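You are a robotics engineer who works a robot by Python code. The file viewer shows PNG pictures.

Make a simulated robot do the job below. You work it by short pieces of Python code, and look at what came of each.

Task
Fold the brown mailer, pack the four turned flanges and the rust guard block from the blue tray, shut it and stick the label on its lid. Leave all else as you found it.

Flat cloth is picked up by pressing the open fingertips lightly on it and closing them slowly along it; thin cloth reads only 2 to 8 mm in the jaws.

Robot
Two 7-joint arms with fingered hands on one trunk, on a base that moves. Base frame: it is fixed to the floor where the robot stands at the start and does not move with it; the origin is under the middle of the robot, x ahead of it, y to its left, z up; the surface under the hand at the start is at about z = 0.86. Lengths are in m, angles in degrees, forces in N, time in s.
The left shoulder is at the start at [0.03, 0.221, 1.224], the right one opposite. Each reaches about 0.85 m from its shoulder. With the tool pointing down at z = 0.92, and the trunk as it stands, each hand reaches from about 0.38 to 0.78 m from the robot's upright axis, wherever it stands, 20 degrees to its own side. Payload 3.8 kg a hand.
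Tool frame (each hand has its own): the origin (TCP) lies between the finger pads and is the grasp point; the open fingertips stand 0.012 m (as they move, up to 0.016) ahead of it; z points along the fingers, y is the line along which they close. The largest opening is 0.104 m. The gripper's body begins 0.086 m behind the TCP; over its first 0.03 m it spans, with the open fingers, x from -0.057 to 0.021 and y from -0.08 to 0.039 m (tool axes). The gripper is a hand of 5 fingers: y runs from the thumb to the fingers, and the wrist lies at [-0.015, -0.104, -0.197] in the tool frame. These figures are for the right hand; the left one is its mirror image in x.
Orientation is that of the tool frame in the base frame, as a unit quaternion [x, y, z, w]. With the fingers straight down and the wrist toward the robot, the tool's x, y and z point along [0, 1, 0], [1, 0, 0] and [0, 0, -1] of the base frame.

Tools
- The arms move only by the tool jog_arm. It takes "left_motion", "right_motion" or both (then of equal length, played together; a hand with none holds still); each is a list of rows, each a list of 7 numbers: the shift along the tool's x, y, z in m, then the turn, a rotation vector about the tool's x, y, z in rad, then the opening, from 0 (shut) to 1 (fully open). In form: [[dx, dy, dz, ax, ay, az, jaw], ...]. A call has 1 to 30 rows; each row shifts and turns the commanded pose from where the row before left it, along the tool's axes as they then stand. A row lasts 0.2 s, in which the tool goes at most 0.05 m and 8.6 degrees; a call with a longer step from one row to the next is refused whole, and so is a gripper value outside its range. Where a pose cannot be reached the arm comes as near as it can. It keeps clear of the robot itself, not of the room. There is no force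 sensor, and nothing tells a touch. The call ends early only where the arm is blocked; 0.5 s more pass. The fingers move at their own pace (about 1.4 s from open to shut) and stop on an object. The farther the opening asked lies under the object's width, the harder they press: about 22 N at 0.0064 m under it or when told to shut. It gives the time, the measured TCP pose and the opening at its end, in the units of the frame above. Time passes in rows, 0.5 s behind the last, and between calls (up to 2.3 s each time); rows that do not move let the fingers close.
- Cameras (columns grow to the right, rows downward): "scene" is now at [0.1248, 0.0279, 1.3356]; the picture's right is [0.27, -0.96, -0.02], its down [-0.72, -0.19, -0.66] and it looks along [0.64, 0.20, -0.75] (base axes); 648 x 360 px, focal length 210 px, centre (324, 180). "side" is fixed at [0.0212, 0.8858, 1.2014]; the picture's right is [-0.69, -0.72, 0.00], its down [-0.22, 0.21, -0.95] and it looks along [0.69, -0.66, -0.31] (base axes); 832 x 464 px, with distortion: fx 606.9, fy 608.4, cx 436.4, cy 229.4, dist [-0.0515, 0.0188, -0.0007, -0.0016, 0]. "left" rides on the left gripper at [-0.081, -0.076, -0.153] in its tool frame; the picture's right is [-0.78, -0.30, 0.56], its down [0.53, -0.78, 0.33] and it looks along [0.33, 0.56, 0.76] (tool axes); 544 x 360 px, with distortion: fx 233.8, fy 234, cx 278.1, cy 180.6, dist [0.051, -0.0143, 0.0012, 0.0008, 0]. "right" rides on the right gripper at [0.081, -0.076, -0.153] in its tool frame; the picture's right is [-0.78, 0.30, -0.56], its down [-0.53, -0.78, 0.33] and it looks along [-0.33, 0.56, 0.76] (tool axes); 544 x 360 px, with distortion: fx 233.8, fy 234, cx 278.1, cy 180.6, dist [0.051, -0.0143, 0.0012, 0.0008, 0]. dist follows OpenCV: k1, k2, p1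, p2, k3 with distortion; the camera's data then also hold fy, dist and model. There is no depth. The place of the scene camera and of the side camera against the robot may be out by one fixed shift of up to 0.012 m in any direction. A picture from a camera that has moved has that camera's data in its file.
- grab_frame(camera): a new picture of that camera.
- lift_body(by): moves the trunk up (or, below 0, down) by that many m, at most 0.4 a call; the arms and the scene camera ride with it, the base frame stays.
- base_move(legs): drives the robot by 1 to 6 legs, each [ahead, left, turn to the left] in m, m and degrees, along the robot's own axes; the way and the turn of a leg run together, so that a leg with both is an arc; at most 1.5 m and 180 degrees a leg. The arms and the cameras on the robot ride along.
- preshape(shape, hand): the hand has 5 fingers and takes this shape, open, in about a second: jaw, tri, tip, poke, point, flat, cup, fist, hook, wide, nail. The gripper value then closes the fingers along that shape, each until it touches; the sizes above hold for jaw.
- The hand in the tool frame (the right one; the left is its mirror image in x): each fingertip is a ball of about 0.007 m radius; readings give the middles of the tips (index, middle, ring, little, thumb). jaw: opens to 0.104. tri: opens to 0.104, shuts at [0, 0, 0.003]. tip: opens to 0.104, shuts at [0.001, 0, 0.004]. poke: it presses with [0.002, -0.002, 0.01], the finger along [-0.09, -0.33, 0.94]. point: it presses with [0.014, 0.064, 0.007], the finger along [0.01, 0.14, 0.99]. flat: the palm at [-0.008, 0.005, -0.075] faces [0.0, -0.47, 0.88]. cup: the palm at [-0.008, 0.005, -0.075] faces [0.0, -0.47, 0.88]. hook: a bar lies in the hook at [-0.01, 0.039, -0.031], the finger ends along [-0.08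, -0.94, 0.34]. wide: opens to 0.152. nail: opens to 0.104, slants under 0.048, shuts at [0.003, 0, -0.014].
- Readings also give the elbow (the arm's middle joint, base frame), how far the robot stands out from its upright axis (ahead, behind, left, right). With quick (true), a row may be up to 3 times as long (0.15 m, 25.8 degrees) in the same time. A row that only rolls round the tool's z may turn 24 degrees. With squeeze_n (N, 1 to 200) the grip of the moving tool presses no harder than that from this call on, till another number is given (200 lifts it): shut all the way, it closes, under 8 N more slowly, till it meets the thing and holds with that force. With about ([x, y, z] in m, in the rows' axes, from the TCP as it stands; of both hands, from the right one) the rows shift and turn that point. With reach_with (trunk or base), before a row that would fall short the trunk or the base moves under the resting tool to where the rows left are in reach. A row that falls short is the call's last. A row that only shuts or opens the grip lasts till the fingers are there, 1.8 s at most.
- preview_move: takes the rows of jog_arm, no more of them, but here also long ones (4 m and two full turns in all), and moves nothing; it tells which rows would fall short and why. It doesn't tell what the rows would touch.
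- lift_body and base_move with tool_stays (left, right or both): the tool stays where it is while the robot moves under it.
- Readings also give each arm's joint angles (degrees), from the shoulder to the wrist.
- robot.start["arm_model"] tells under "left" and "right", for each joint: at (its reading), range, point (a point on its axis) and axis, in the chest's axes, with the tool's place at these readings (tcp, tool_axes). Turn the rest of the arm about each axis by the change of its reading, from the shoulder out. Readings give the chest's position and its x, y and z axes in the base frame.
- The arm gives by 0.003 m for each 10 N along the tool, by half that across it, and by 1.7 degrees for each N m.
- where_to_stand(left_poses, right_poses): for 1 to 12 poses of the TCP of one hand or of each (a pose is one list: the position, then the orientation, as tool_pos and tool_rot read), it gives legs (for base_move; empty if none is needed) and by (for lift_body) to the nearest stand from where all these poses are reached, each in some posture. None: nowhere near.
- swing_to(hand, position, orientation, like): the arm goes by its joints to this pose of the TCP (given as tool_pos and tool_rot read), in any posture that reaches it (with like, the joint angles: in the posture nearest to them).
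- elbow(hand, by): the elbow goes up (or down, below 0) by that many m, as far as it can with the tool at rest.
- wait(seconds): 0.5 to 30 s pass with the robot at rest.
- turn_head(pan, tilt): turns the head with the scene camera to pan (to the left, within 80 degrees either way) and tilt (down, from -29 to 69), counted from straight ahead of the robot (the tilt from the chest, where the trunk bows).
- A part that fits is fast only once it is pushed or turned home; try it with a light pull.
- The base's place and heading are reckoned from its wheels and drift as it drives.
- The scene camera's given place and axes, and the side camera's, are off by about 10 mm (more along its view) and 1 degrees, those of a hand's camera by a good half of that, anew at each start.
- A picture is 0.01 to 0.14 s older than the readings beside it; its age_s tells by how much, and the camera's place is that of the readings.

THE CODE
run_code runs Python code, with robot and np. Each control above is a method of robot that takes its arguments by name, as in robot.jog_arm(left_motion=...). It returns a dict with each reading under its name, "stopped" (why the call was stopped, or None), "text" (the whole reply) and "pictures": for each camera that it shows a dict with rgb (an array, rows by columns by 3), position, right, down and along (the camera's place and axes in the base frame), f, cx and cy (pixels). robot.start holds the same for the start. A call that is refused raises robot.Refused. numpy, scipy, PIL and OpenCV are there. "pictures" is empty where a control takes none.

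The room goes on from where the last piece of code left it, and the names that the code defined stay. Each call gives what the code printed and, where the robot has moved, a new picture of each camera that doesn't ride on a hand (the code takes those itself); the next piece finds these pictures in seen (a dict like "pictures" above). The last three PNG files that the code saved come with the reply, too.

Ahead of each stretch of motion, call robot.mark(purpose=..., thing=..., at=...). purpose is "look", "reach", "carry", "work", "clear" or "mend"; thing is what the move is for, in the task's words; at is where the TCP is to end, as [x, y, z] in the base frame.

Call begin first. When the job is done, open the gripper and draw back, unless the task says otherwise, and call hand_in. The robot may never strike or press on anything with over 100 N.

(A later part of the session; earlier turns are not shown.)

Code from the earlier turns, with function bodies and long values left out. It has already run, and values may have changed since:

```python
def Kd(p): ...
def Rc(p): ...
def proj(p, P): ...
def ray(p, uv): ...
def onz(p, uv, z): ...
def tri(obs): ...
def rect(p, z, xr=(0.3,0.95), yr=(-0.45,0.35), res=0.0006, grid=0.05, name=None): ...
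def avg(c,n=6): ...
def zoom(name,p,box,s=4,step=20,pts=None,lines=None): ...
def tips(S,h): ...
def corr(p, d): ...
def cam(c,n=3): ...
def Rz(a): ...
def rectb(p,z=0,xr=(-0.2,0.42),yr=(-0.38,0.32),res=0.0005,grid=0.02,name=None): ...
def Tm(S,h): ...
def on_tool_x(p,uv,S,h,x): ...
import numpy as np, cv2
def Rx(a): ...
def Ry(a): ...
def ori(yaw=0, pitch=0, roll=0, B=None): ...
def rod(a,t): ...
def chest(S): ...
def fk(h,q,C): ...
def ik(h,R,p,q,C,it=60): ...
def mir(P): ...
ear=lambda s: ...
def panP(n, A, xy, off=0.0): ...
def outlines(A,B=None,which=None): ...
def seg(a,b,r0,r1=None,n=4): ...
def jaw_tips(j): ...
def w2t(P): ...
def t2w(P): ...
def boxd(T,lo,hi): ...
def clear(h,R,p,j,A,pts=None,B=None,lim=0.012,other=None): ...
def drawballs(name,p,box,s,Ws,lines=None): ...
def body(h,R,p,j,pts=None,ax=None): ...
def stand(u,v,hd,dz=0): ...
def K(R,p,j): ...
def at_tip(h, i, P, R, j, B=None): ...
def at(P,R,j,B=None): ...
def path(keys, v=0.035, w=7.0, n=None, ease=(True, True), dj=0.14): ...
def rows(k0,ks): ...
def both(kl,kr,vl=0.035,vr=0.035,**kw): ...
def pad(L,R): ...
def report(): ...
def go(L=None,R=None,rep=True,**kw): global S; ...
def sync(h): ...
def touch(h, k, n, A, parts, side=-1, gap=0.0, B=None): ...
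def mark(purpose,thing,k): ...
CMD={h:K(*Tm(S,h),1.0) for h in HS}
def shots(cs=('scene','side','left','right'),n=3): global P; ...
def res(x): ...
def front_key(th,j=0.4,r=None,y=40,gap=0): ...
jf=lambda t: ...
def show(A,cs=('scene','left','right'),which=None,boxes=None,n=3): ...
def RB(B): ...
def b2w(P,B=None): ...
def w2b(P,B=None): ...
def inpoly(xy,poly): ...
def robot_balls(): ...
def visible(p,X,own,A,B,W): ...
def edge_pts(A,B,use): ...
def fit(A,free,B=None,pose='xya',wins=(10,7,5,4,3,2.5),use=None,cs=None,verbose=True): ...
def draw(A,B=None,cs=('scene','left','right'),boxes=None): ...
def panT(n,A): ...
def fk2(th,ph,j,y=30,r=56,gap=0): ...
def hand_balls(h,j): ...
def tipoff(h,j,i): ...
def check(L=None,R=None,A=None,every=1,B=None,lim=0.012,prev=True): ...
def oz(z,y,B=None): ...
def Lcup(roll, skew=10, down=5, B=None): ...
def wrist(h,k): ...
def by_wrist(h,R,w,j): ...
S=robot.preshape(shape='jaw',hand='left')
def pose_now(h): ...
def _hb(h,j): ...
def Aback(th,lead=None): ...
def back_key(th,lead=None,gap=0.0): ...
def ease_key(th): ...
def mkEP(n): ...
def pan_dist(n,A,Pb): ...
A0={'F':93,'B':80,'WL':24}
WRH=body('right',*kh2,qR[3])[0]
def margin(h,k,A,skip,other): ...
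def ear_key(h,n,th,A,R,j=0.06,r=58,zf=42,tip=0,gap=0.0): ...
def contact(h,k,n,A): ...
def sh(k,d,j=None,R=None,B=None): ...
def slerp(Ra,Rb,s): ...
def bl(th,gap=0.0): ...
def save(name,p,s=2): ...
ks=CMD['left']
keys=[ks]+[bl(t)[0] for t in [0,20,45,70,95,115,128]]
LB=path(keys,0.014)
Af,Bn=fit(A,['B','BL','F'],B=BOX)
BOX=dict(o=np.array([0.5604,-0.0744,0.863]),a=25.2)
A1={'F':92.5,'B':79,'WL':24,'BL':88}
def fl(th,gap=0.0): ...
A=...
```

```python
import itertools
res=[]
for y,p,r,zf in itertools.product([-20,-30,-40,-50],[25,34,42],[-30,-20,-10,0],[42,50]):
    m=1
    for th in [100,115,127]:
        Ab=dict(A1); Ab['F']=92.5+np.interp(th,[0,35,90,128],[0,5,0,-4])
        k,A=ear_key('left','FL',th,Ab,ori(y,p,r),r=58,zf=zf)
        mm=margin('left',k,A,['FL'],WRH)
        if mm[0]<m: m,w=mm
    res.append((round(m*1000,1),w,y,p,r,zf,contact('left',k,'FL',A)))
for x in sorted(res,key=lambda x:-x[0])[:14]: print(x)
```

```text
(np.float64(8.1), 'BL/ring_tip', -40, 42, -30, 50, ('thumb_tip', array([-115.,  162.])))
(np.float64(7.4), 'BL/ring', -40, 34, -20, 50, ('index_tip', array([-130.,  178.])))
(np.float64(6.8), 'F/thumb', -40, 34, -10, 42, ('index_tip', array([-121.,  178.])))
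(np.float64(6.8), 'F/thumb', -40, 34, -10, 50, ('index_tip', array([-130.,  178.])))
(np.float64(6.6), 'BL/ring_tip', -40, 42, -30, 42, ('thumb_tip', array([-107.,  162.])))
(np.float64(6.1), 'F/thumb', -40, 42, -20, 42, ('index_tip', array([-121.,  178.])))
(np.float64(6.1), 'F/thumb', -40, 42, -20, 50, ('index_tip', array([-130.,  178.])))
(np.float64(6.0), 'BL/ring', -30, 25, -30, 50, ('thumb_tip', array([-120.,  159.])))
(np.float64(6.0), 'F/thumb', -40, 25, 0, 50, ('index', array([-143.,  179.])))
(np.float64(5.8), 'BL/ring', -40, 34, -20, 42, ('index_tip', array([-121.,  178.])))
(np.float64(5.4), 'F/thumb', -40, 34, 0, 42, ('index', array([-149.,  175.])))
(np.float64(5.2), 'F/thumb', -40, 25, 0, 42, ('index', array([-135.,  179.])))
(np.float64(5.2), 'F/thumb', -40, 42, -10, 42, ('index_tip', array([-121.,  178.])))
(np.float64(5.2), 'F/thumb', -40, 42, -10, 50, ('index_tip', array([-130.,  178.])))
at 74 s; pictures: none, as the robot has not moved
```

```python
def fl(th,gap=0.0):
    Ab=dict(A1); Ab['F']=92.5+np.interp(th,[0,35,90,128],[0,3,0,-4])
    R=ori(np.interp(th,[0,60,128],[-18,-32,-40]),np.interp(th,[0,60,128],[38,38,34]),np.interp(th,[0,60,128],[-8,-14,-20]))
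    return ear_key('left','FL',th,Ab,R,r=np.interp(th,[0,70],[42,58]),zf=np.interp(th,[0,70,128],[42,46,50]),gap=gap)
for t in [0,20,45,70,95,115,128]:
    k,A=fl(t); print(t,(w2b(k[1])*1000).round(0),contact('left',k,'FL',A),margin('left',k,A,['FL'],WRH))
keys=[CMD['left'],bl(105)[0],bl(84,0.004)[0],at((-0.005,0.180,0.068),ori(-36,37,-8),0.06),at((-0.055,0.197,0.092),ori(-28,38,-8),0.06),at((-0.100,0.190,0.085),ori(-22,38,-8),0.06),at((-0.118,0.178,0.058),ori(-19,38,-8),0.06),fl(0,0.008)[0]]
LA=path(keys,0.022)
print(len(LA))
check(LA,None,A1,every=1,lim=0.012)
```

```text
0 [-103.  171.   38.] ('ring', array([-136.,  197.])) (np.float64(0.03313379536802838), 'OL/thumb_tip')
20 [-77. 176.  37.] ('middle', array([-136.,  186.])) (np.float64(0.020473034847654385), 'OL/thumb_tip')
45 [-51. 173.  36.] ('index_tip', array([-124.,  173.])) (np.float64(0.01935536372873415), 'OL/thumb_tip')
70 [-31. 158.  37.] ('index_tip', array([-125.,  178.])) (np.float64(0.020368618128656542), 'OL/thumb_tip')
95 [-25. 134.  40.] ('index_tip', array([-127.,  178.])) (np.float64(0.01638339216331493), 'BL/middle_tip')
115 [-29. 114.  44.] ('index_tip', array([-129.,  178.])) (np.float64(0.008640853457627627), 'BL/ring')
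128 [-35. 102.  46.] ('index_tip', array([-129.,  178.])) (np.float64(0.00803815841282461), 'F/thumb')
14
0 l [ 31. 110.  46.] j0.06 [ 65.  45. -96. 109. -22. -47. 110.]  BL/thumb -10
1 l [ 27. 127.  46.] j0.06 [ 65.  49. -96. 111. -24. -42. 108.]  BL/index -6
2 l [ 28. 149.  44.] j0.06 [ 65.  54. -97. 112. -27. -36. 108.]  BL/index_tip 6
3 l [ 19. 162.  49.] j0.06 [ 64.  56. -96. 117. -27. -42. 107.]  
4 l [  4. 175.  62.] j0.06 [ 62.  57. -95. 123. -25. -54. 106.]  
5 l [-13. 183.  73.] j0.06 [ 60.  56. -95. 128. -25. -63. 105.]  
6 l [-31. 190.  84.] j0.06 [ 58.  56. -94. 132. -25. -71. 104.]  
7 l [-49. 195.  91.] j0.06 [ 57.  54. -94. 136. -26. -78. 103.]  
8 l [-68. 198.  91.] j0.06 [ 54.  51. -95. 137. -29. -85. 102.]  
9 l [-90. 194.  88.] j0.06 [ 51.  46. -95. 137. -32. -92. 101.]  
10 l [-106.  187.   81.] j0.06 [ 48.  41. -95. 135. -34. -97. 100.]  
11 l [-117.  179.   62.] j0.06 [  45.   37.  -95.  131.  -38. -100.  100.]  
12 l [-116.  174.   47.] j0.06 [ 42.  35. -95. 128. -39. -99. 101.]  
13 l [-112.  171.   38.] j0.06 [ 41.  34. -93. 125. -40. -97. 101.]  FL/ring 8
every row is in reach
at 74 s; pictures: scene, side
```

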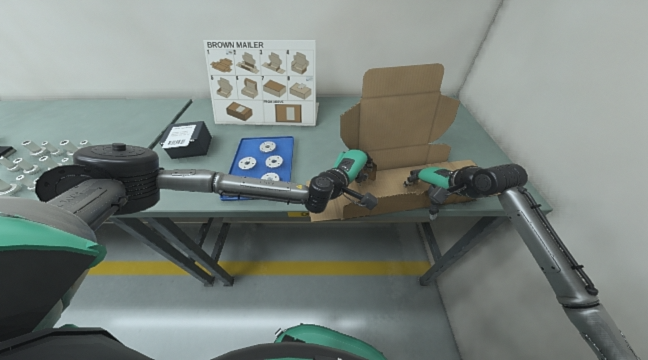

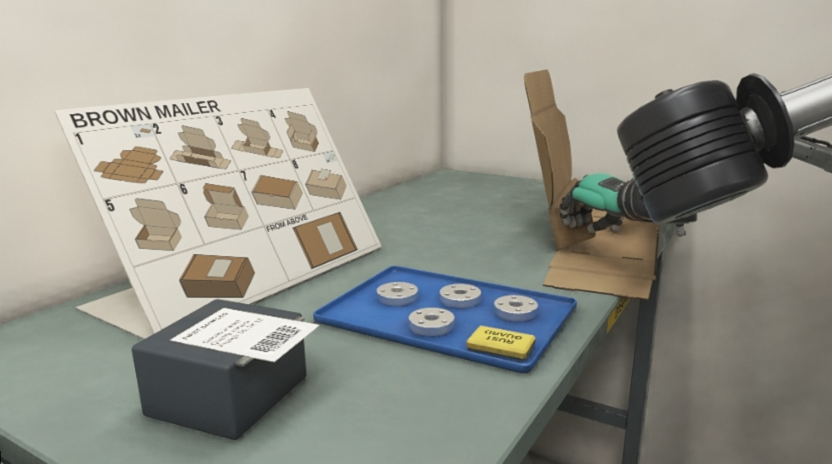

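```python
print([ (j['range']) for j in robot.start['arm_model']['left']['joints']] if 'joints' in robot.start['arm_model']['left'] else robot.start['arm_model']['left'])
mark('reach','front-left ear of the brown mailer',LA[-1])
go(LA)
shots()
Af,Bn=fit(A1,['B','BL','F','FL'],B=BOX)
draw(Af,Bn)
```

```text
{'at': [5.83, 45.18, 22.12, 130.61, 49.59, -97.9, 15.23], 'range': [[-66.0, 170.0], [-23.0, 147.0], [-147.0, 147.0], [2.0, 144.0], [-164.0, 164.0], [-115.0, 115.0], [-172.0, 172.0]], 'point': [[0.0398, 0.152, 0.0003], [0.0398, 0.221, 0.0003], [0.0461, 0.2831, -0.0612], [0.0872, 0.436, -0.1939], [0.1724, 0.4297, -0.1261], [0.3134, 0.3717, 0.0367], [0.3494, 0.3717, -0.0049]], 'axis': [[0.0, -1.0, -0.0001], [0.9948, 0.0, 0.1017], [-0.0717, -0.7093, 0.7012], [0.4415, -0.653, -0.6154], [-0.6323, 0.2602, -0.7297], [-0.1986, -0.9649, -0.1721], [-0.6549, 0.0, 0.7557]], 'slides': [False, False, False, False, False, False, False], 'tcp': [0.431, 0.3567, -0.153], 'tool_axes': [[0.0, 1.0, 0.0], [0.9977, 0.0, 0.0682], [0.0682, 0.0, -0.9977]], 'A': array([[ 0.    , -1.    , -0.0001],
       [ 0.9948,  0.    ,  0.1017],
       [-0.0717, -0.7093,  0.7012],
       [ 0.4415, -0.653 , -0.6154],
       [-0.6323,  0.2602, -0.7297],
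       [-0.1986, -0.9649, -0.1721],
       [-0.6549,  0.    ,  0.7557]]), 'P': array([[ 0.0398,  0.152 ,  0.0003],
       [ 0.0398,  0.221 ,  0.0003],
       [ 0.0461,  0.2831, -0.0612],
       [ 0.0872,  0.436 , -0.1939],
       [ 0.1724,  0.4297, -0.1261],
       [ 0.3134,  0.3717,  0.0367],
       [ 0.3494,  0.3717, -0.0049]]), 'q0': array([  5.83,  45.18,  22.12, 130.61,  49.59, -97.9 ,  15.23]), 'lim': array([[ -66.,  170.],
       [ -23.,  147.],
       [-147.,  147.],
       [  16.,  144.],
       [-164.,  164.],
       [-115.,  115.],
       [-172.,  172.]]), 'R0': array([[ 0.    ,  0.9977,  0.0682],
       [ 1.    ,  0.    ,  0.    ],
       [ 0.    ,  0.0682, -0.9977]])}
left box [-112.5  170.8   40. ] off cmd (box axes, mm) [-1.  -0.1  2. ] 0.1 deg w 0.0065 [50.3, 33.4, -101.8, 126.2, -34.3, -102.1, 106.6] elbow [-0.13  0.51  0.18]
right box [-57.3 -30.2   9.7] off cmd (box axes, mm) [-0.1 -0.4  8.5] 1.7 deg w 0.1013 [27.4, 29.0, -27.8, 100.8, 40.2, -68.5, -5.0] elbow [-0.38 -0.16  0.13]
t 76.9 stopped None chest [-0.0128, 0.0008, 1.2263] [0.0024, -0.0018, -0.0]
fit table [84.7 -3.8  2.2] a 25.2 p 0.0 r 0.0 B=75.1(0.1) BL=84.1(0.3) F=91.8(0.3) FL=-0.8(1.9) n [599, 470, 248, 220] med 0.49
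at 77 s; pictures: scene, side, a.png, b.png, c.png
```

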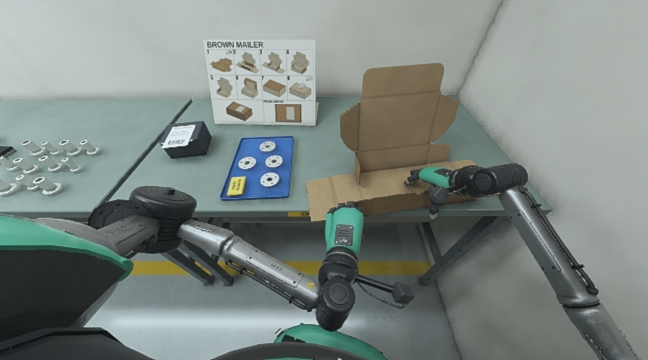

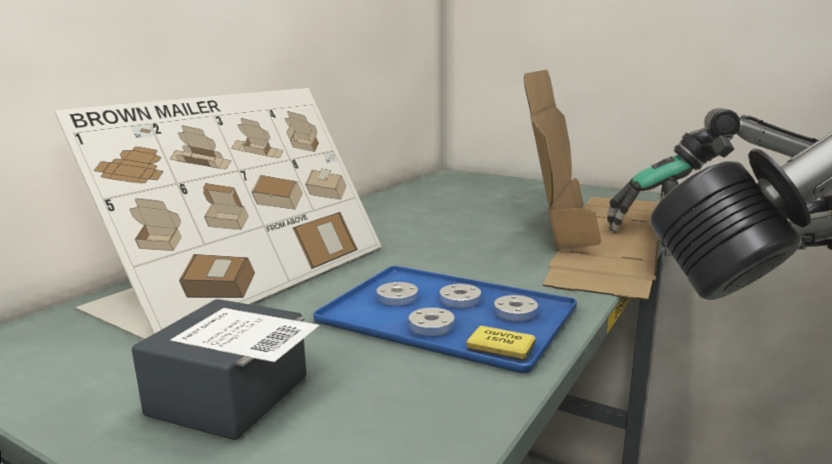

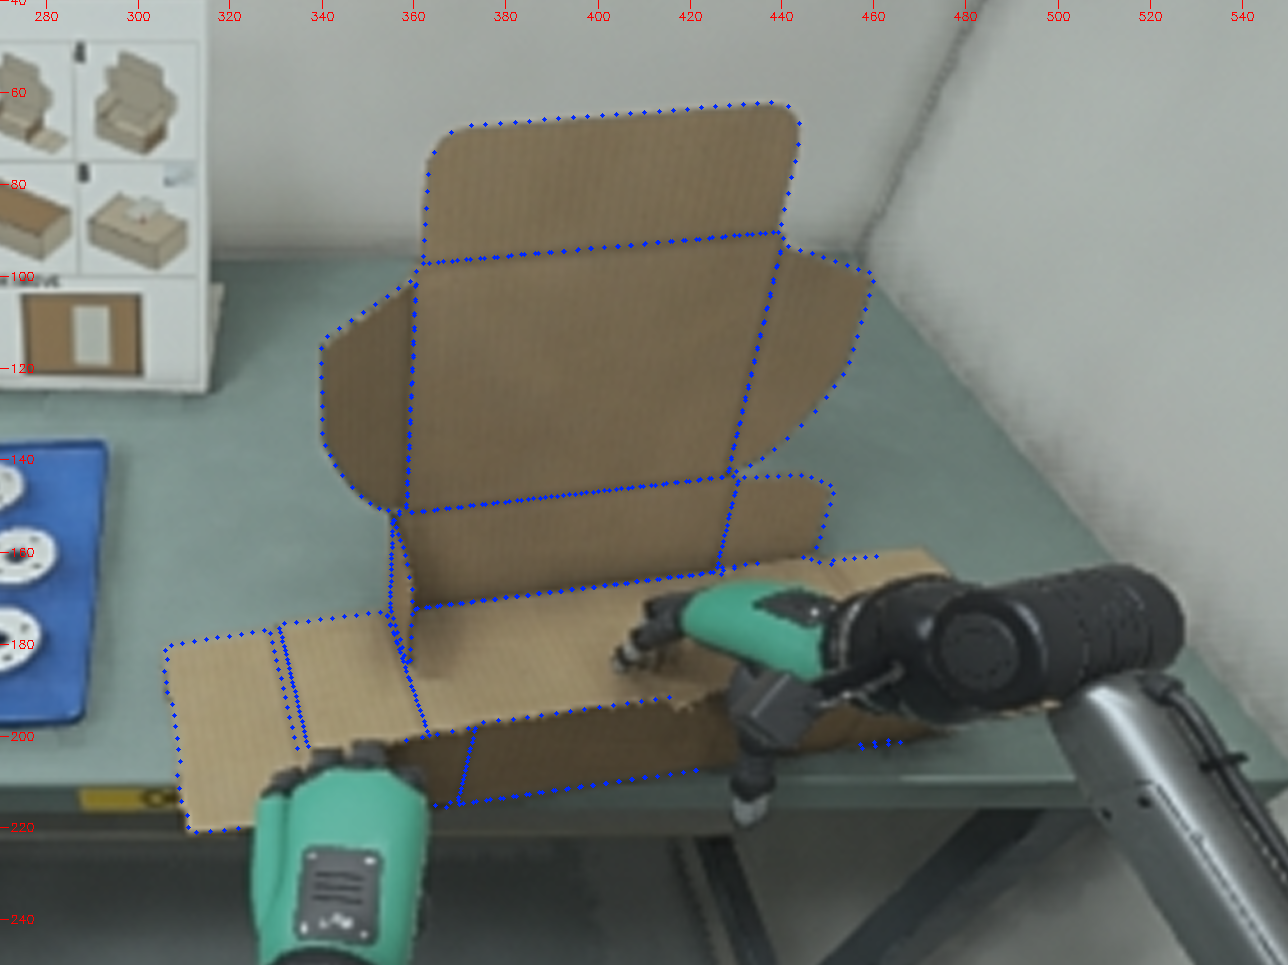

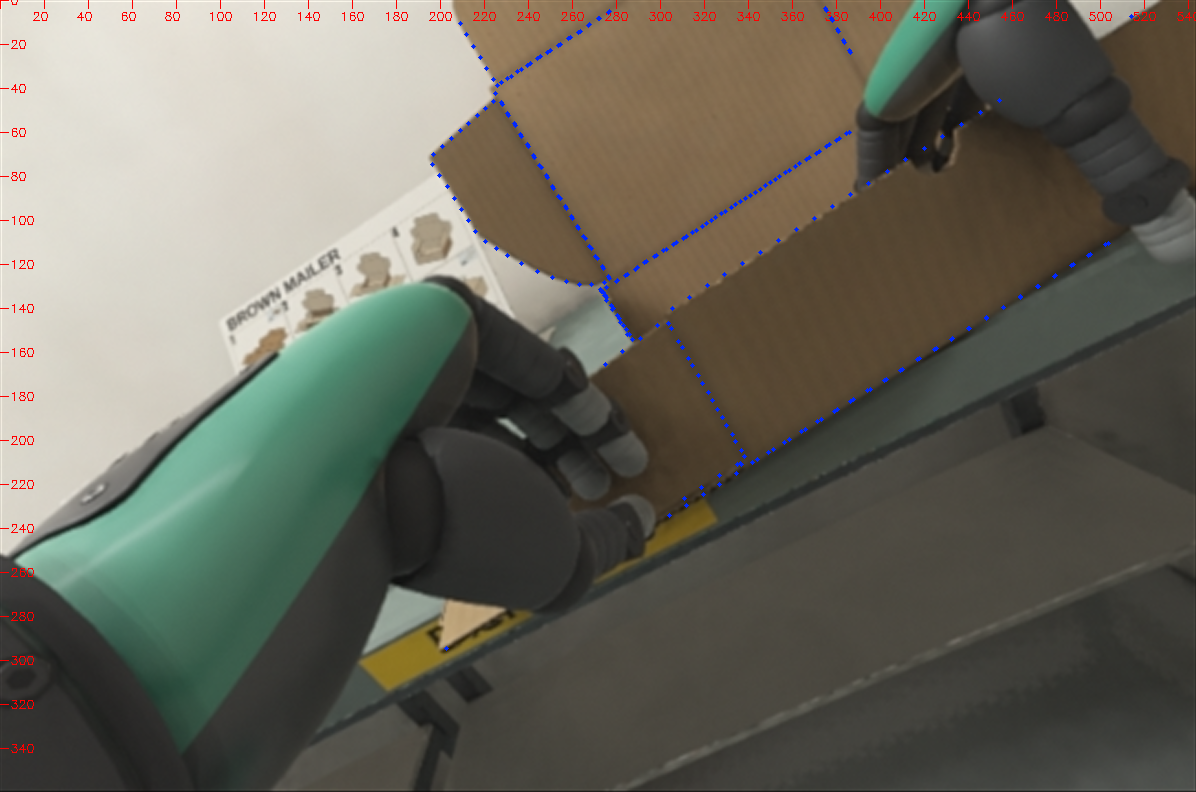

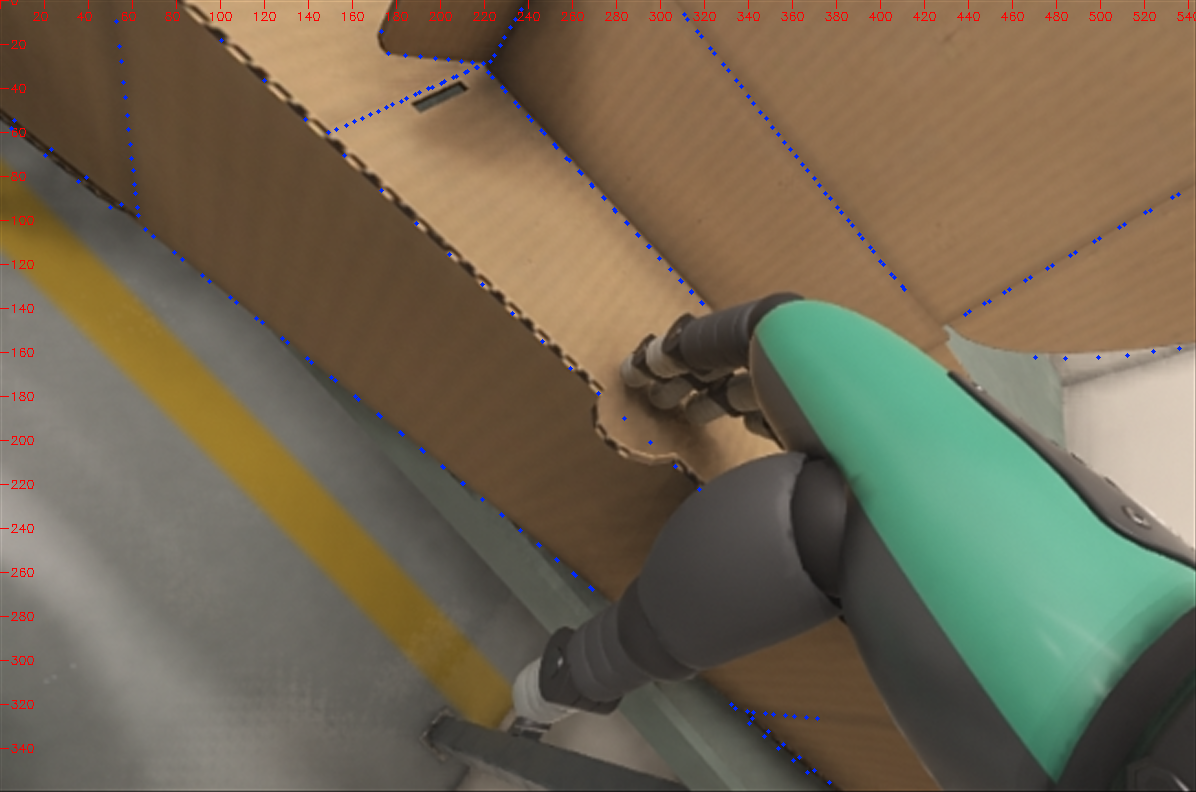

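```python
A1={'F':92,'B':75,'WL':24,'BL':84}
def fl(th,gap=0.0):
    Ab=dict(A1); Ab['F']=92+np.interp(th,[0,35,90,128],[0,3,0,-3])
    R=ori(np.interp(th,[0,60,128],[-18,-32,-40]),np.interp(th,[0,60,128],[38,38,34]),np.interp(th,[0,60,128],[-8,-14,-20]))
    return ear_key('left','FL',th,Ab,R,r=np.interp(th,[0,70],[42,58]),zf=np.interp(th,[0,70,128],[42,46,48]),gap=gap)
for t in [95,115,128]:
    k,A=fl(t); print(t,(w2b(k[1])*1000).round(0),contact('left',k,'FL',A),margin('left',k,A,['FL'],WRH))
LF=path([CMD['left']]+[fl(t)[0] for t in [0,20,45,70,95,115,128]],0.014)
check(LF,None,A1,every=3,lim=-0.05,prev=False)
mark('work','front-left ear of the brown mailer',LF[-1])
go(LF)
shots()
A=dict(A1); A['FL']=126
Af,Bn=fit(A,['B','BL','F','FL'],B=BOX)
draw(Af,Bn)
```

```text
95 [-25. 134.  40.] ('index_tip', array([-126.,  178.])) (np.float64(0.015729344481274783), 'BL/middle_tip')
115 [-29. 114.  42.] ('index_tip', array([-127.,  178.])) (np.float64(0.008634209149537584), 'BL/ring')
128 [-35. 102.  43.] ('index_tip', array([-128.,  178.])) (np.float64(0.007955887322034097), 'F/thumb')
0 l [-105.  171.   38.] j0.06 [  49.   34. -100.  125.  -35. -100.  106.]  
3 l [-67. 176.  37.] j0.06 [ 50.  45. -97. 126. -34. -83. 110.]  
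6 l [-31. 158.  38.] j0.06 [ 53.  50. -94. 122. -32. -64. 114.]  
9 l [-27. 118.  42.] j0.06 [ 55.  46. -91. 117. -25. -55. 113.]  
11 l [-35. 102.  43.] j0.06 [ 55.  44. -90. 116. -23. -53. 112.]  
left box [-35.3 100.8  44.3] off cmd (box axes, mm) [-0.7 -0.8  0.8] 0.2 deg w 0.0073 [63.5, 44.0, -98.7, 116.9, -22.7, -55.2, 117.7] elbow [-0.1   0.55  0.24]
right box [-53.9 -32.4  12. ] off cmd (box axes, mm) [ 3.3 -2.7 10.8] 1.9 deg w 0.1009 [27.6, 28.8, -27.8, 100.4, 39.7, -68.5, -4.6] elbow [-0.38 -0.16  0.13]
t 79.8 stopped None chest [-0.0112, -0.0004, 1.2257] [0.0024, -0.0018, -0.0]
fit table [97.5 -6.6  2.2] a 23.7 p 0.0 r 0.0 B=72.9(0.2) BL=87.9(1.4) F=71.3(0.6) FL=117.1(1.2) n [172, 135, 103, 28] med 0.66
at 80 s; pictures: scene, side, a.png, b.png, c.png
```

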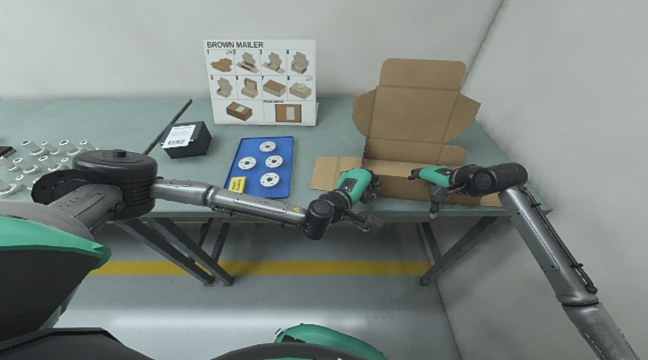

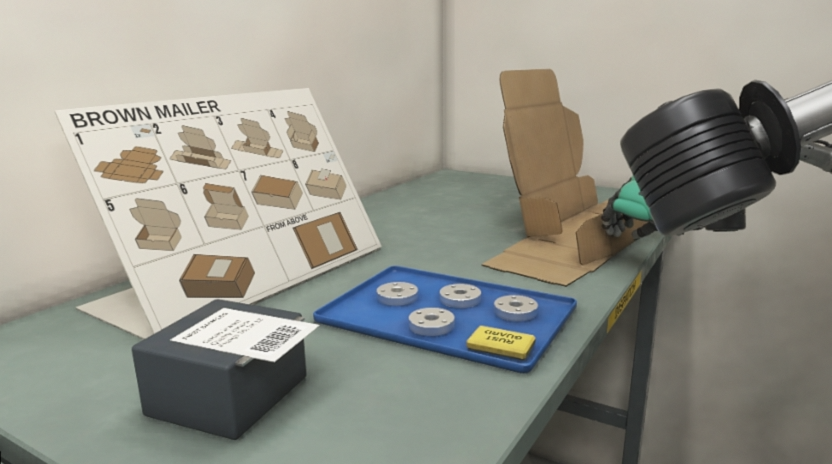

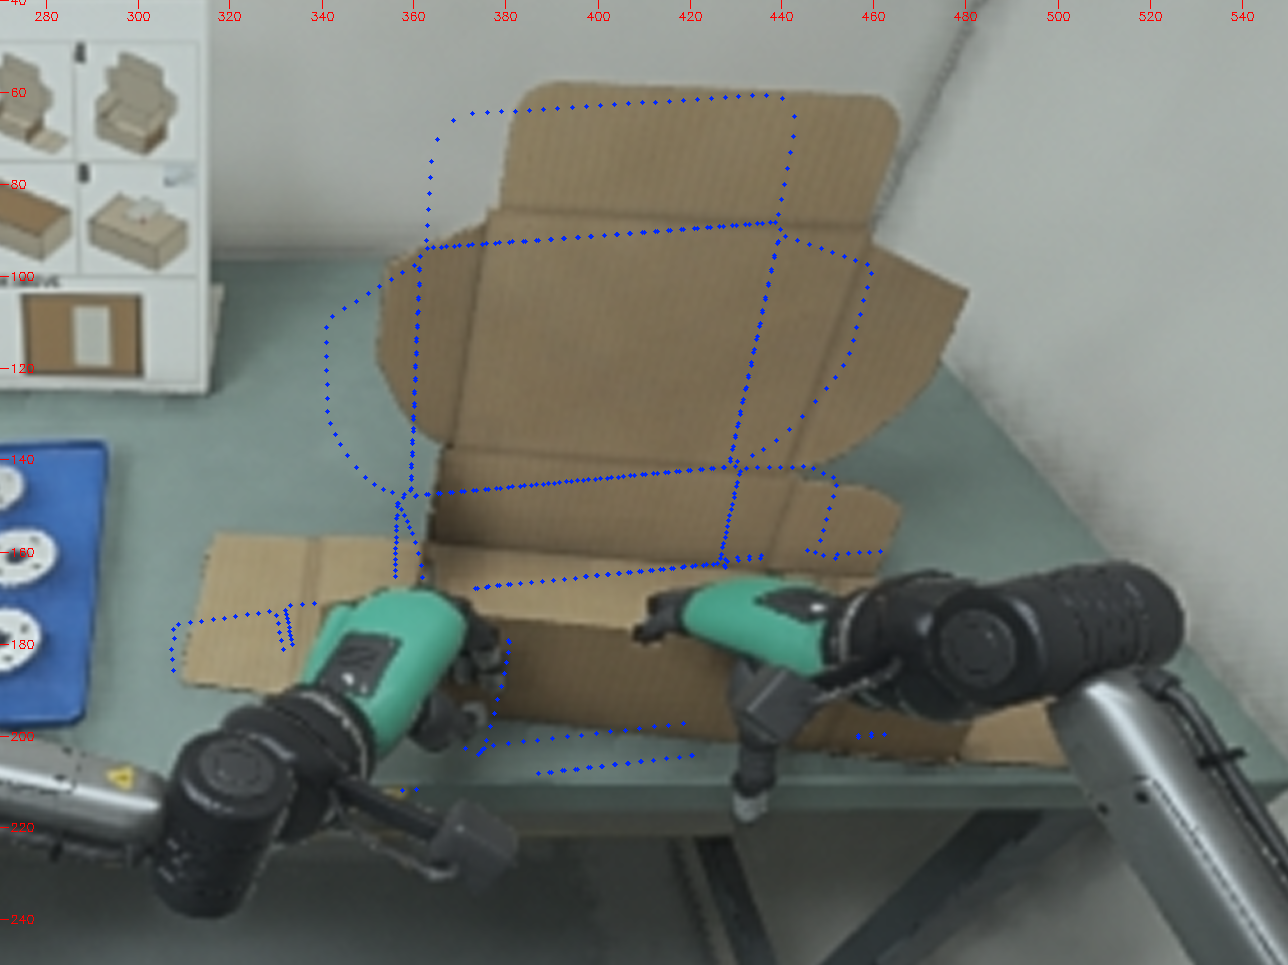

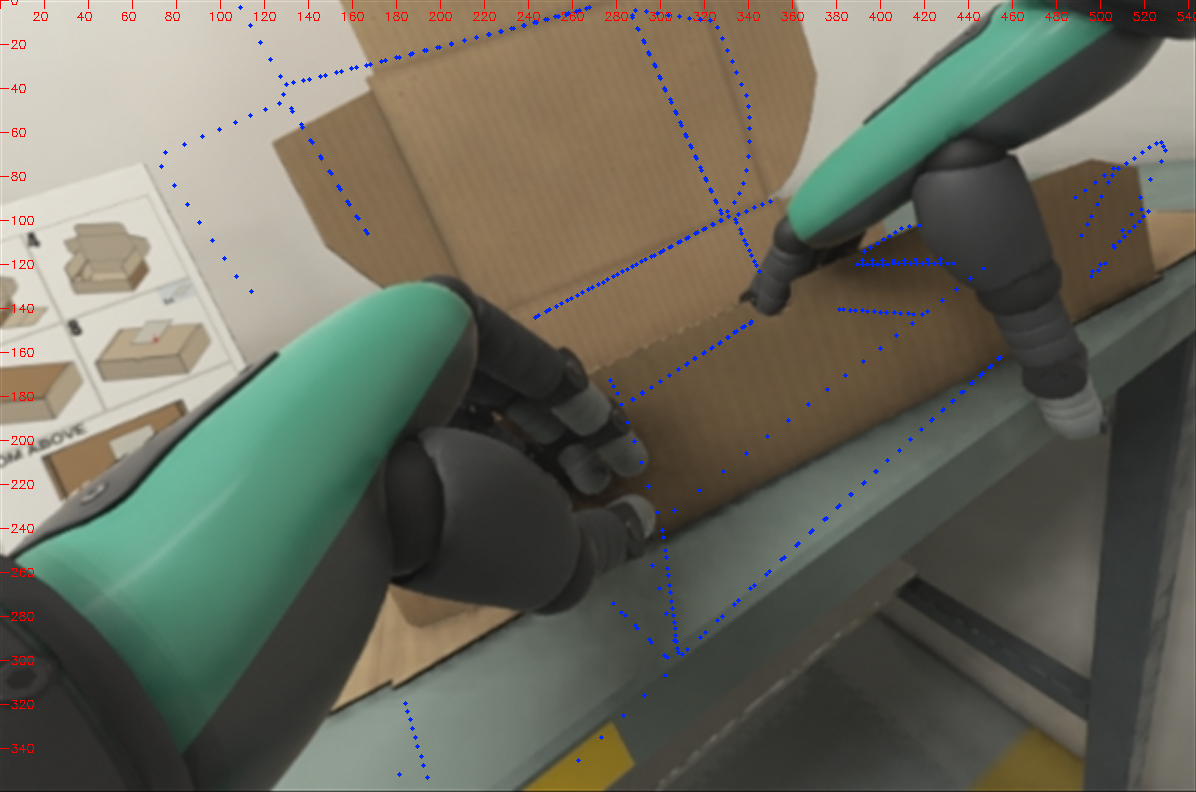

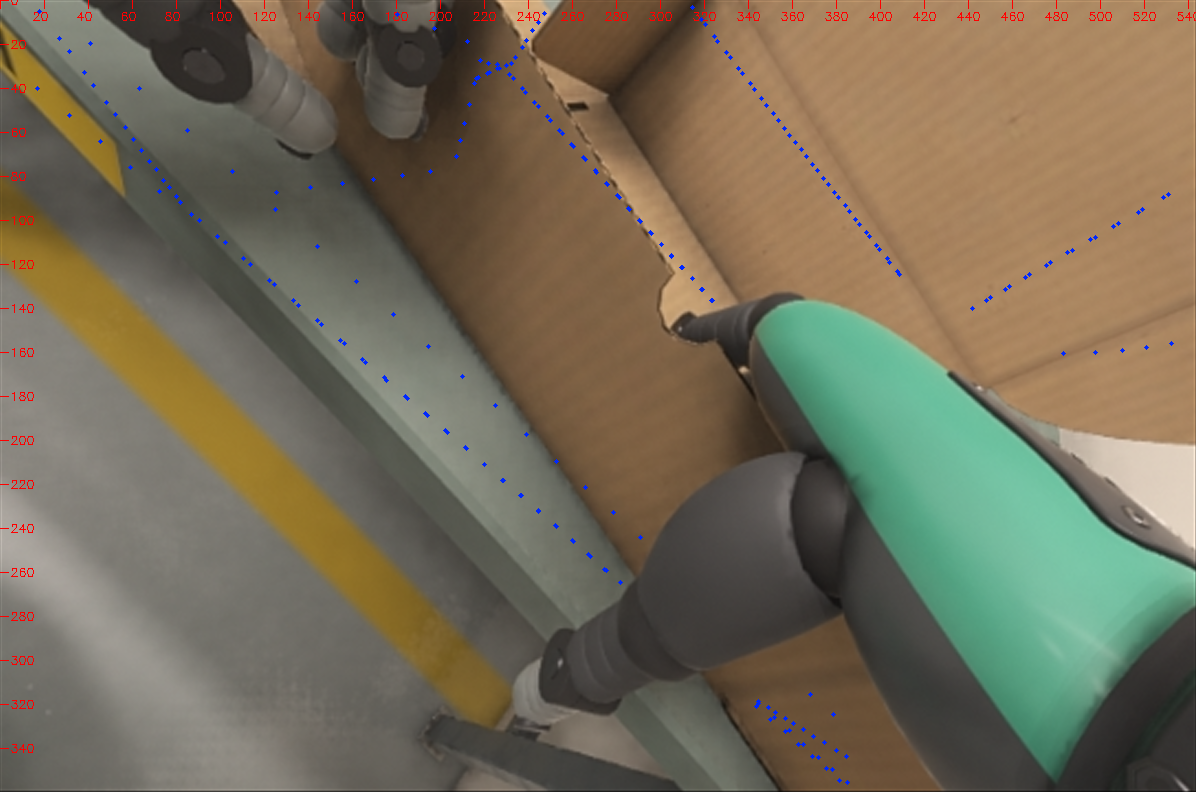

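```python
def Bfrom(u,v,a): 
    o=t2w(np.array([u,v,0.0])); return dict(o=np.r_[np.ravel(o)[:2],0.863],a=a)
best=None
for u,v,a in [(0.135,-0.04,7),(0.13,-0.03,5),(0.14,-0.05,9)]:
    A=dict(A1); A['FL']=15
    Af,Bn=fit(A,['B','BL','F','FL'],B=Bfrom(u,v,a),wins=(16,12,10,7,5,4,3,2.5))
draw(Af,Bn)
```

```text
fit table [118.5 -15.4   2.2] a 8.2 p 0.0 r 0.0 B=74.1(0.1) BL=83.0(0.6) F=106.9(0.6) FL=16.7(0.7) n [525, 561, 245, 172] med 0.51
fit table [118.5 -15.4   2.2] a 8.2 p 0.0 r 0.0 B=74.1(0.1) BL=83.0(0.6) F=106.9(0.6) FL=16.7(0.7) n [525, 562, 245, 172] med 0.51
fit table [118.4 -15.4   2.2] a 8.2 p 0.0 r 0.0 B=74.1(0.1) BL=105.4(0.5) F=106.9(0.6) FL=16.7(0.6) n [519, 552, 244, 171] med 0.51
at 80 s; pictures: a.png, b.png, c.png
```

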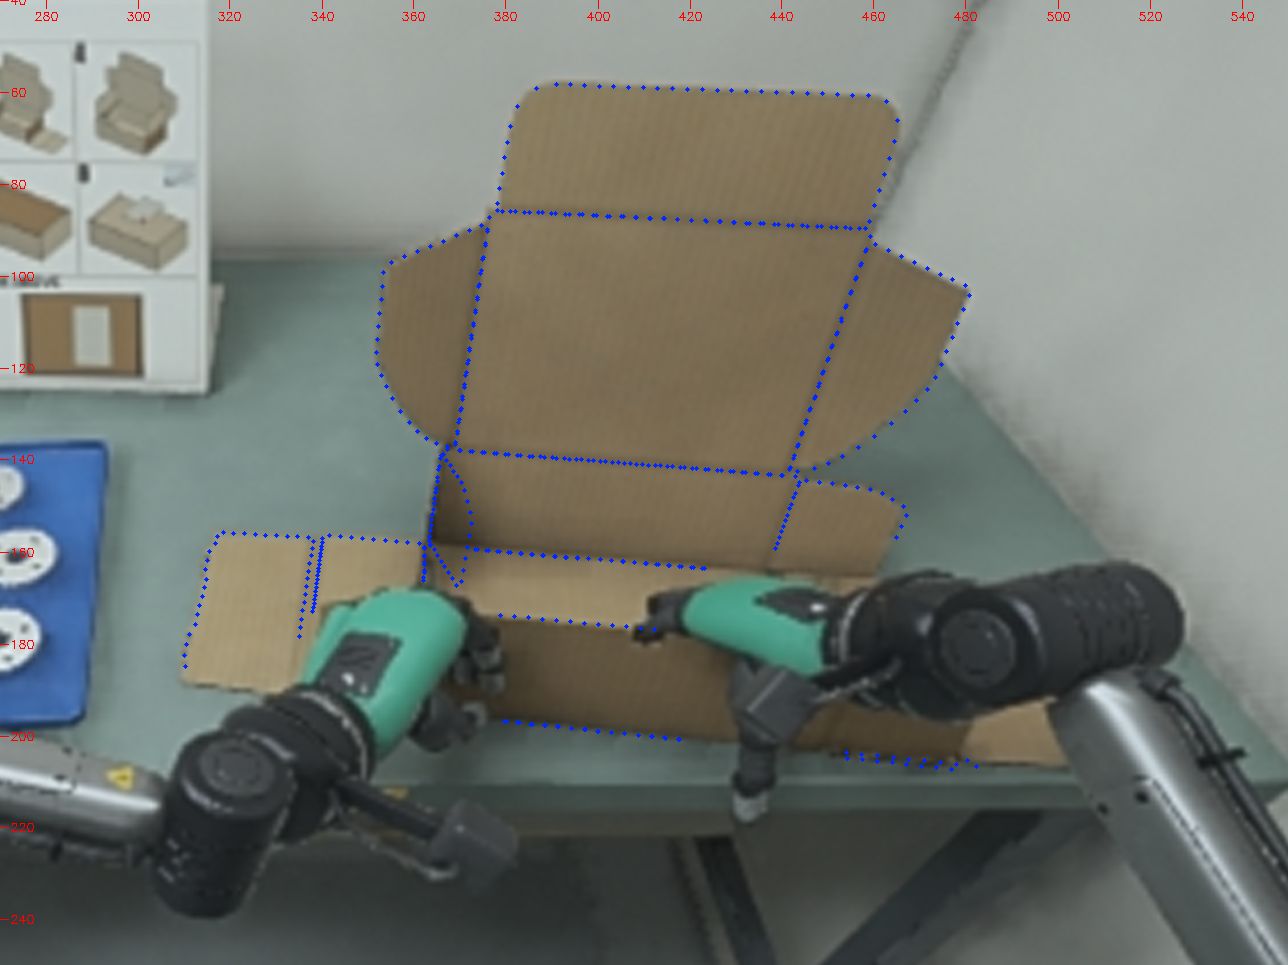

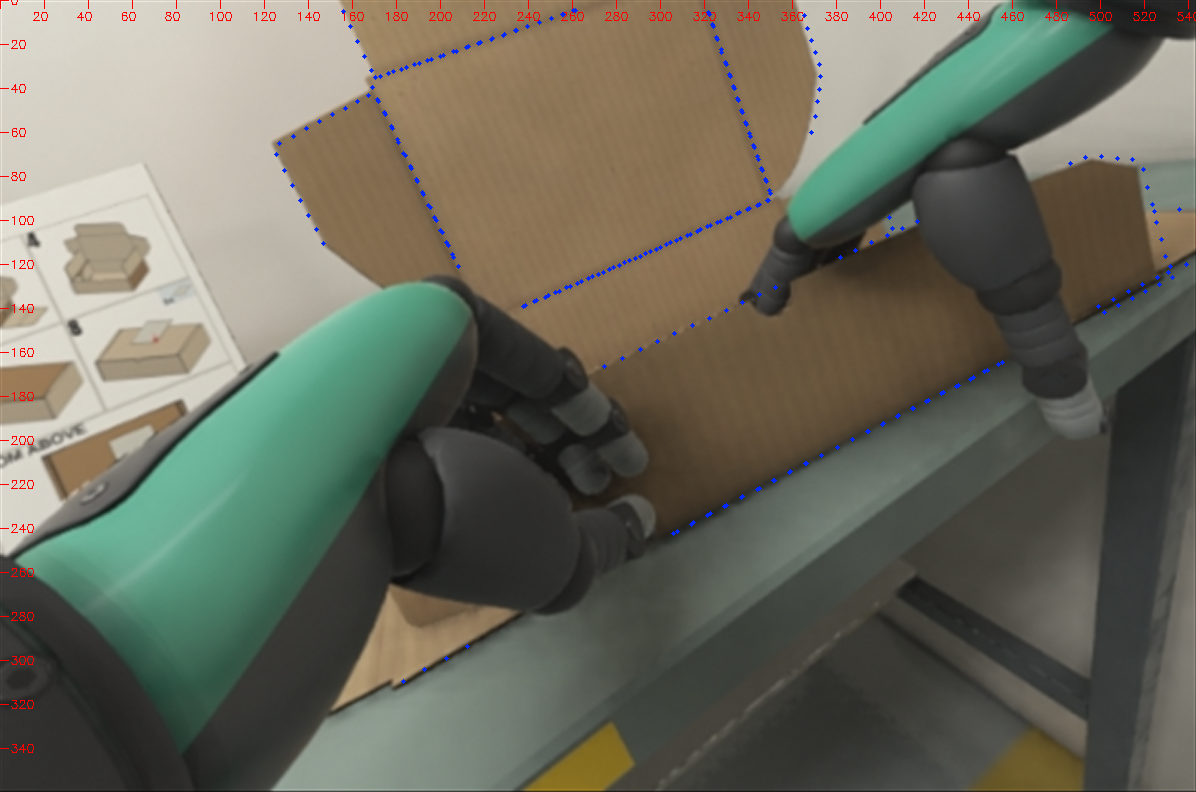

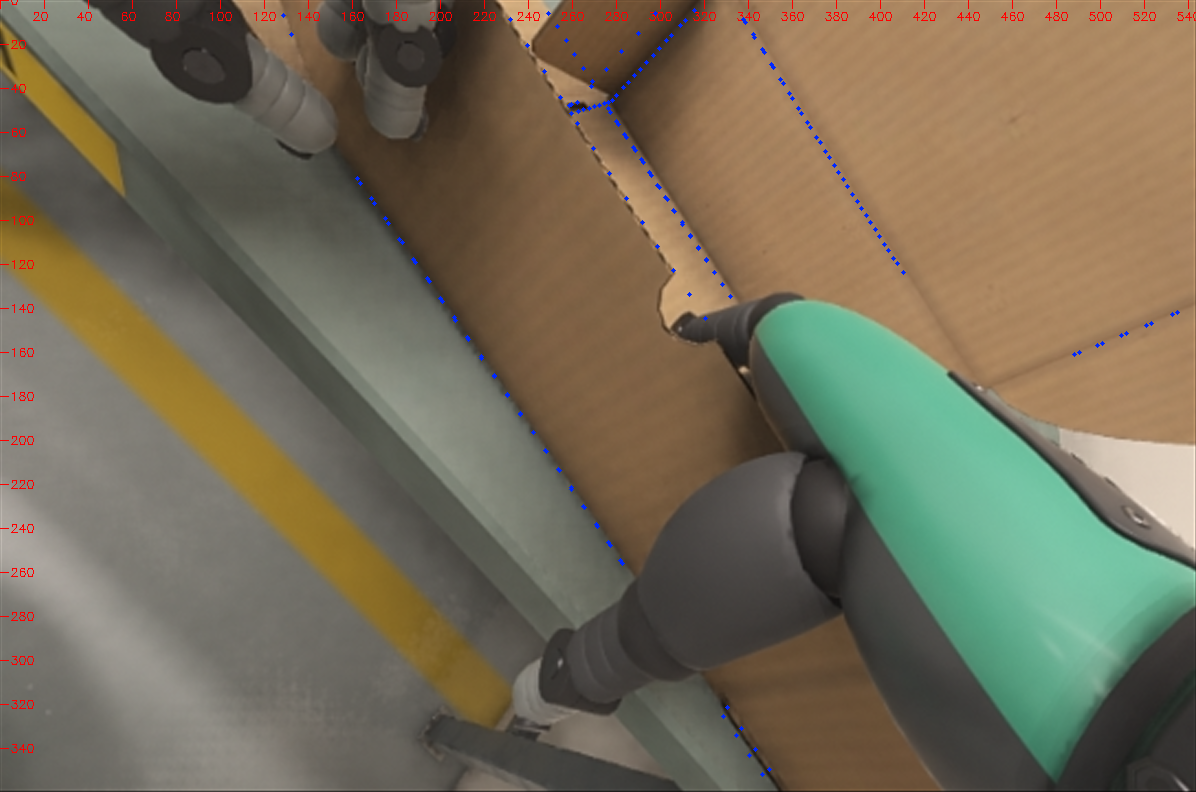

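```python
Bc=Bfrom(0.1185,-0.0154,8.2); BT=Bfrom(0.083,-0.004,25.5)
Ac={'F':107,'B':74,'WL':24,'BL':83,'FL':15}
print('R tips in box', (w2b(tips(S,'right'),Bc)*1000).round(0))
print('L tips in box', (w2b(tips(S,'left'),Bc)*1000).round(0))
print(clear('right',*pose_now('right')[:2],1.0,Ac,None,Bc,0.01))
print(clear('left',*pose_now('left')[:2],0.06,Ac,None,Bc,0.01))
BOX=BT
# holder postures that also keep the front wall from leaning in
for X in [-0.035,-0.045,-0.055,-0.062]:
  for p in [0,8,15]:
    k=at_tip('right',1,(X,-0.03,0.007),ori(5,p),1.0)
    W,lab=body('right',*k); Pb=w2b(W[:,:3]); f=np.array([not l.startswith('thumb') for l in lab])
    out=None
    for F in range(120,60,-1):
        d=pan_dist('F',{'F':F},Pb)-W[:,3]
        if d.min()>0: out=(F,lab[d.argmin()]); break
    print(X,p,out)
```

```text
R tips in box [[ -29.   -8.   12.]
 [ -18.  -23.   10.]
 [ -12.  -37.   14.]
 [  -7.  -52.   34.]
 [-130.  -66.    8.]]
L tips in box [[ -89.   84.   48.]
 [ -81.   99.   43.]
 [ -81.  116.   39.]
 [ -77.  134.   46.]
 [-106.   93.   36.]]
table/middle_tip 3, base/middle_tip 0, F/index -5
F/ring_tip 2, FL/ring 2
-0.035 0 (93, 'index')
-0.035 8 (85, 'index')
-0.035 15 (71, 'palm')
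-0.045 0 (86, 'index')
-0.045 8 (78, 'index')
-0.045 15 (68, 'palm')
-0.055 0 (78, 'index')
-0.055 8 (70, 'index')
-0.055 15 (63, 'index')
-0.062 0 (73, 'index')
-0.062 8 (65, 'index')
-0.062 15 None
at 80 s; pictures: none, as the robot has not moved
```

```python
kl0=CMD['left']; kr0=CMD['right']
klw=at((-0.121,0.172,0.042),ori(-18,40,-8),0.06)
Lk=path([kl0,sh(kl0,(-0.03,0.012,0),B=Bc),klw],0.022)
kr1=sh(kr0,(0,0,0.019))
krp=at((-0.0806,-0.014,0.022),ori(9,0),0.0)
Rk=[kr0,kr0]+path([kr0,kr1],n=2,ease=(True,False))
for s,j in zip([0.08,0.2,0.35,0.5,0.65,0.8,0.92,1,1,1],[0.86,0.72,0.58,0.44,0.3,0.16,0.02,0,0,0]):
    Rk.append(K(slerp(kr1[0],krp[0],s),kr1[1]+(krp[1]-kr1[1])*s,j))
print(len(Lk),len(Rk), (w2b(kr1[1])*1000).round(0))
check(Lk,Rk,{'F':92,'B':75,'WL':24,'BL':84},every=2,lim=0.008)
```

```text
8 14 [-55. -29.  20.]
0 l [-38. 107.  43.] j0.06 [ 62.  45. -98. 118. -24. -56. 117.]  F/thumb 7, FL/thumb -11
0 r [-55. -29.   1.] j1.00 [ 28.  28. -29.  99.  40. -69.  -5.]  table/middle_tip -7, base/index_tip -8, F/thumb -1
2 l [-64. 128.  43.] j0.06 [ 59.  48. -98. 124. -27. -59. 116.]  F/thumb_tip 3, FL/thumb -8
2 r [-55. -29.  11.] j1.00 [ 29.  29. -29. 100.  40. -70.  -4.]  table/middle_tip 2, base/middle_tip 0, F/thumb 3
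4 l [-91. 149.  43.] j0.06 [ 54.  46. -99. 129. -31. -74. 112.]  FL/middle_tip -6
4 r [-57. -28.  20.] j0.86 [ 29.  29. -28. 102.  41. -72.  -3.]  
6 l [-115.  168.   42.] j0.06 [ 46.  36. -99. 127. -39. -97. 105.]  
6 r [-64. -24.  21.] j0.58 [ 28.  30. -28. 104.  40. -72.  -2.]  
8 l [-121.  172.   42.] j0.06 [  41.   33.  -96.  126.  -43. -101.  101.]  
8 r [-72. -19.  21.] j0.30 [ 27.  31. -28. 106.  40. -72.  -0.]  F/thumb_tip 7
10 l [-121.  172.   42.] j0.06 [  38.   33.  -94.  126.  -45. -100.  100.]  
10 r [-79. -15.  22.] j0.02 [ 26.  32. -29. 108.  39. -72.   1.]  F/index_tip -1
12 l [-121.  172.   42.] j0.06 [ 36.  33. -91. 126. -46. -98.  98.]  
12 r [-81. -14.  22.] j0.00 [ 25.  32. -29. 108.  39. -72.   1.]  F/index_tip -4
13 l [-121.  172.   42.] j0.06 [ 34.  33. -90. 126. -47. -98.  98.]  
13 r [-81. -14.  22.] j0.00 [ 25.  32. -29. 108.  39. -72.   1.]  F/index_tip -4
every row is in reach
at 80 s; pictures: scene, side
```

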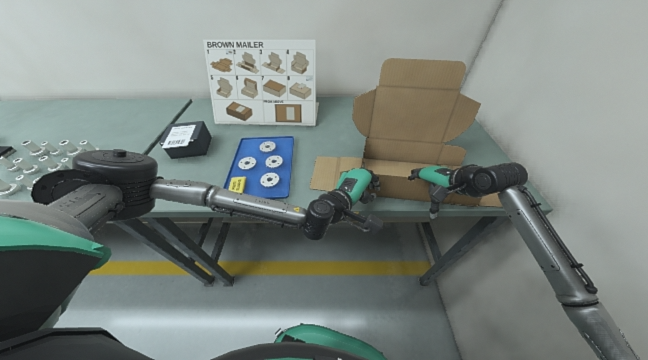

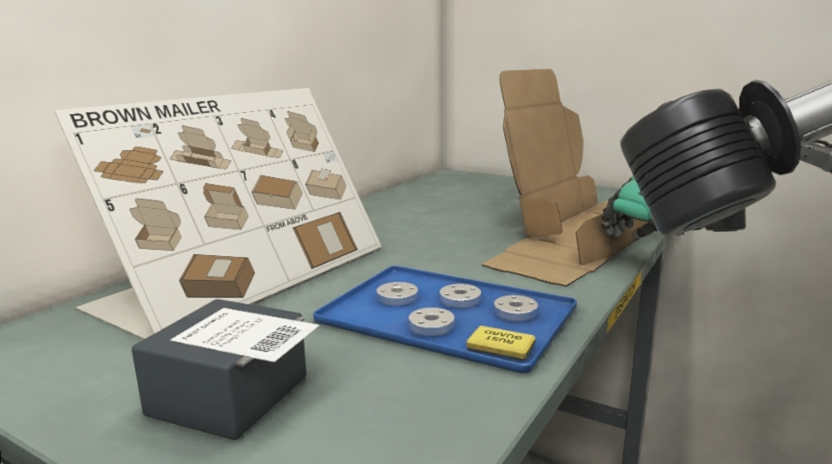

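```python
mark('mend','brown mailer, pulled back to the table edge',Rk[-1])
go(Lk,Rk)
shots()
A={'F':92,'B':75,'WL':24,'BL':84,'FL':3}
Af,Bn=fit(A,['B','F','FL'],B=BT,wins=(16,12,10,7,5,4,3,2.5))
draw(Af,Bn)
```

```text
left box [-121.9  171.6   43.9] off cmd (box axes, mm) [-0.9 -0.4  1.9] 0.3 deg w 0.0073 [48.8, 31.5, -103.1, 126.0, -38.3, -105.5, 105.9] elbow [-0.14  0.5   0.17]
right box [-80.  -14.6  24.3] off cmd (box axes, mm) [ 0.6 -0.6  2.3] 0.1 deg w 0.0099 [24.3, 31.1, -27.2, 108.8, 38.5, -72.9, 0.4] elbow [-0.39 -0.16  0.13]
t 83.8 stopped None chest [-0.0096, 0.0, 1.2271] [0.0024, -0.0018, -0.0]
fit table [ 96.  -12.    2.2] a 20.2 p 0.0 r 0.0 B=71.3(0.1) F=92.0(0.7) FL=-14.7(1.0) n [287, 289, 99, 70] med 0.66
at 84 s; pictures: scene, side, a.png, b.png, c.png
```

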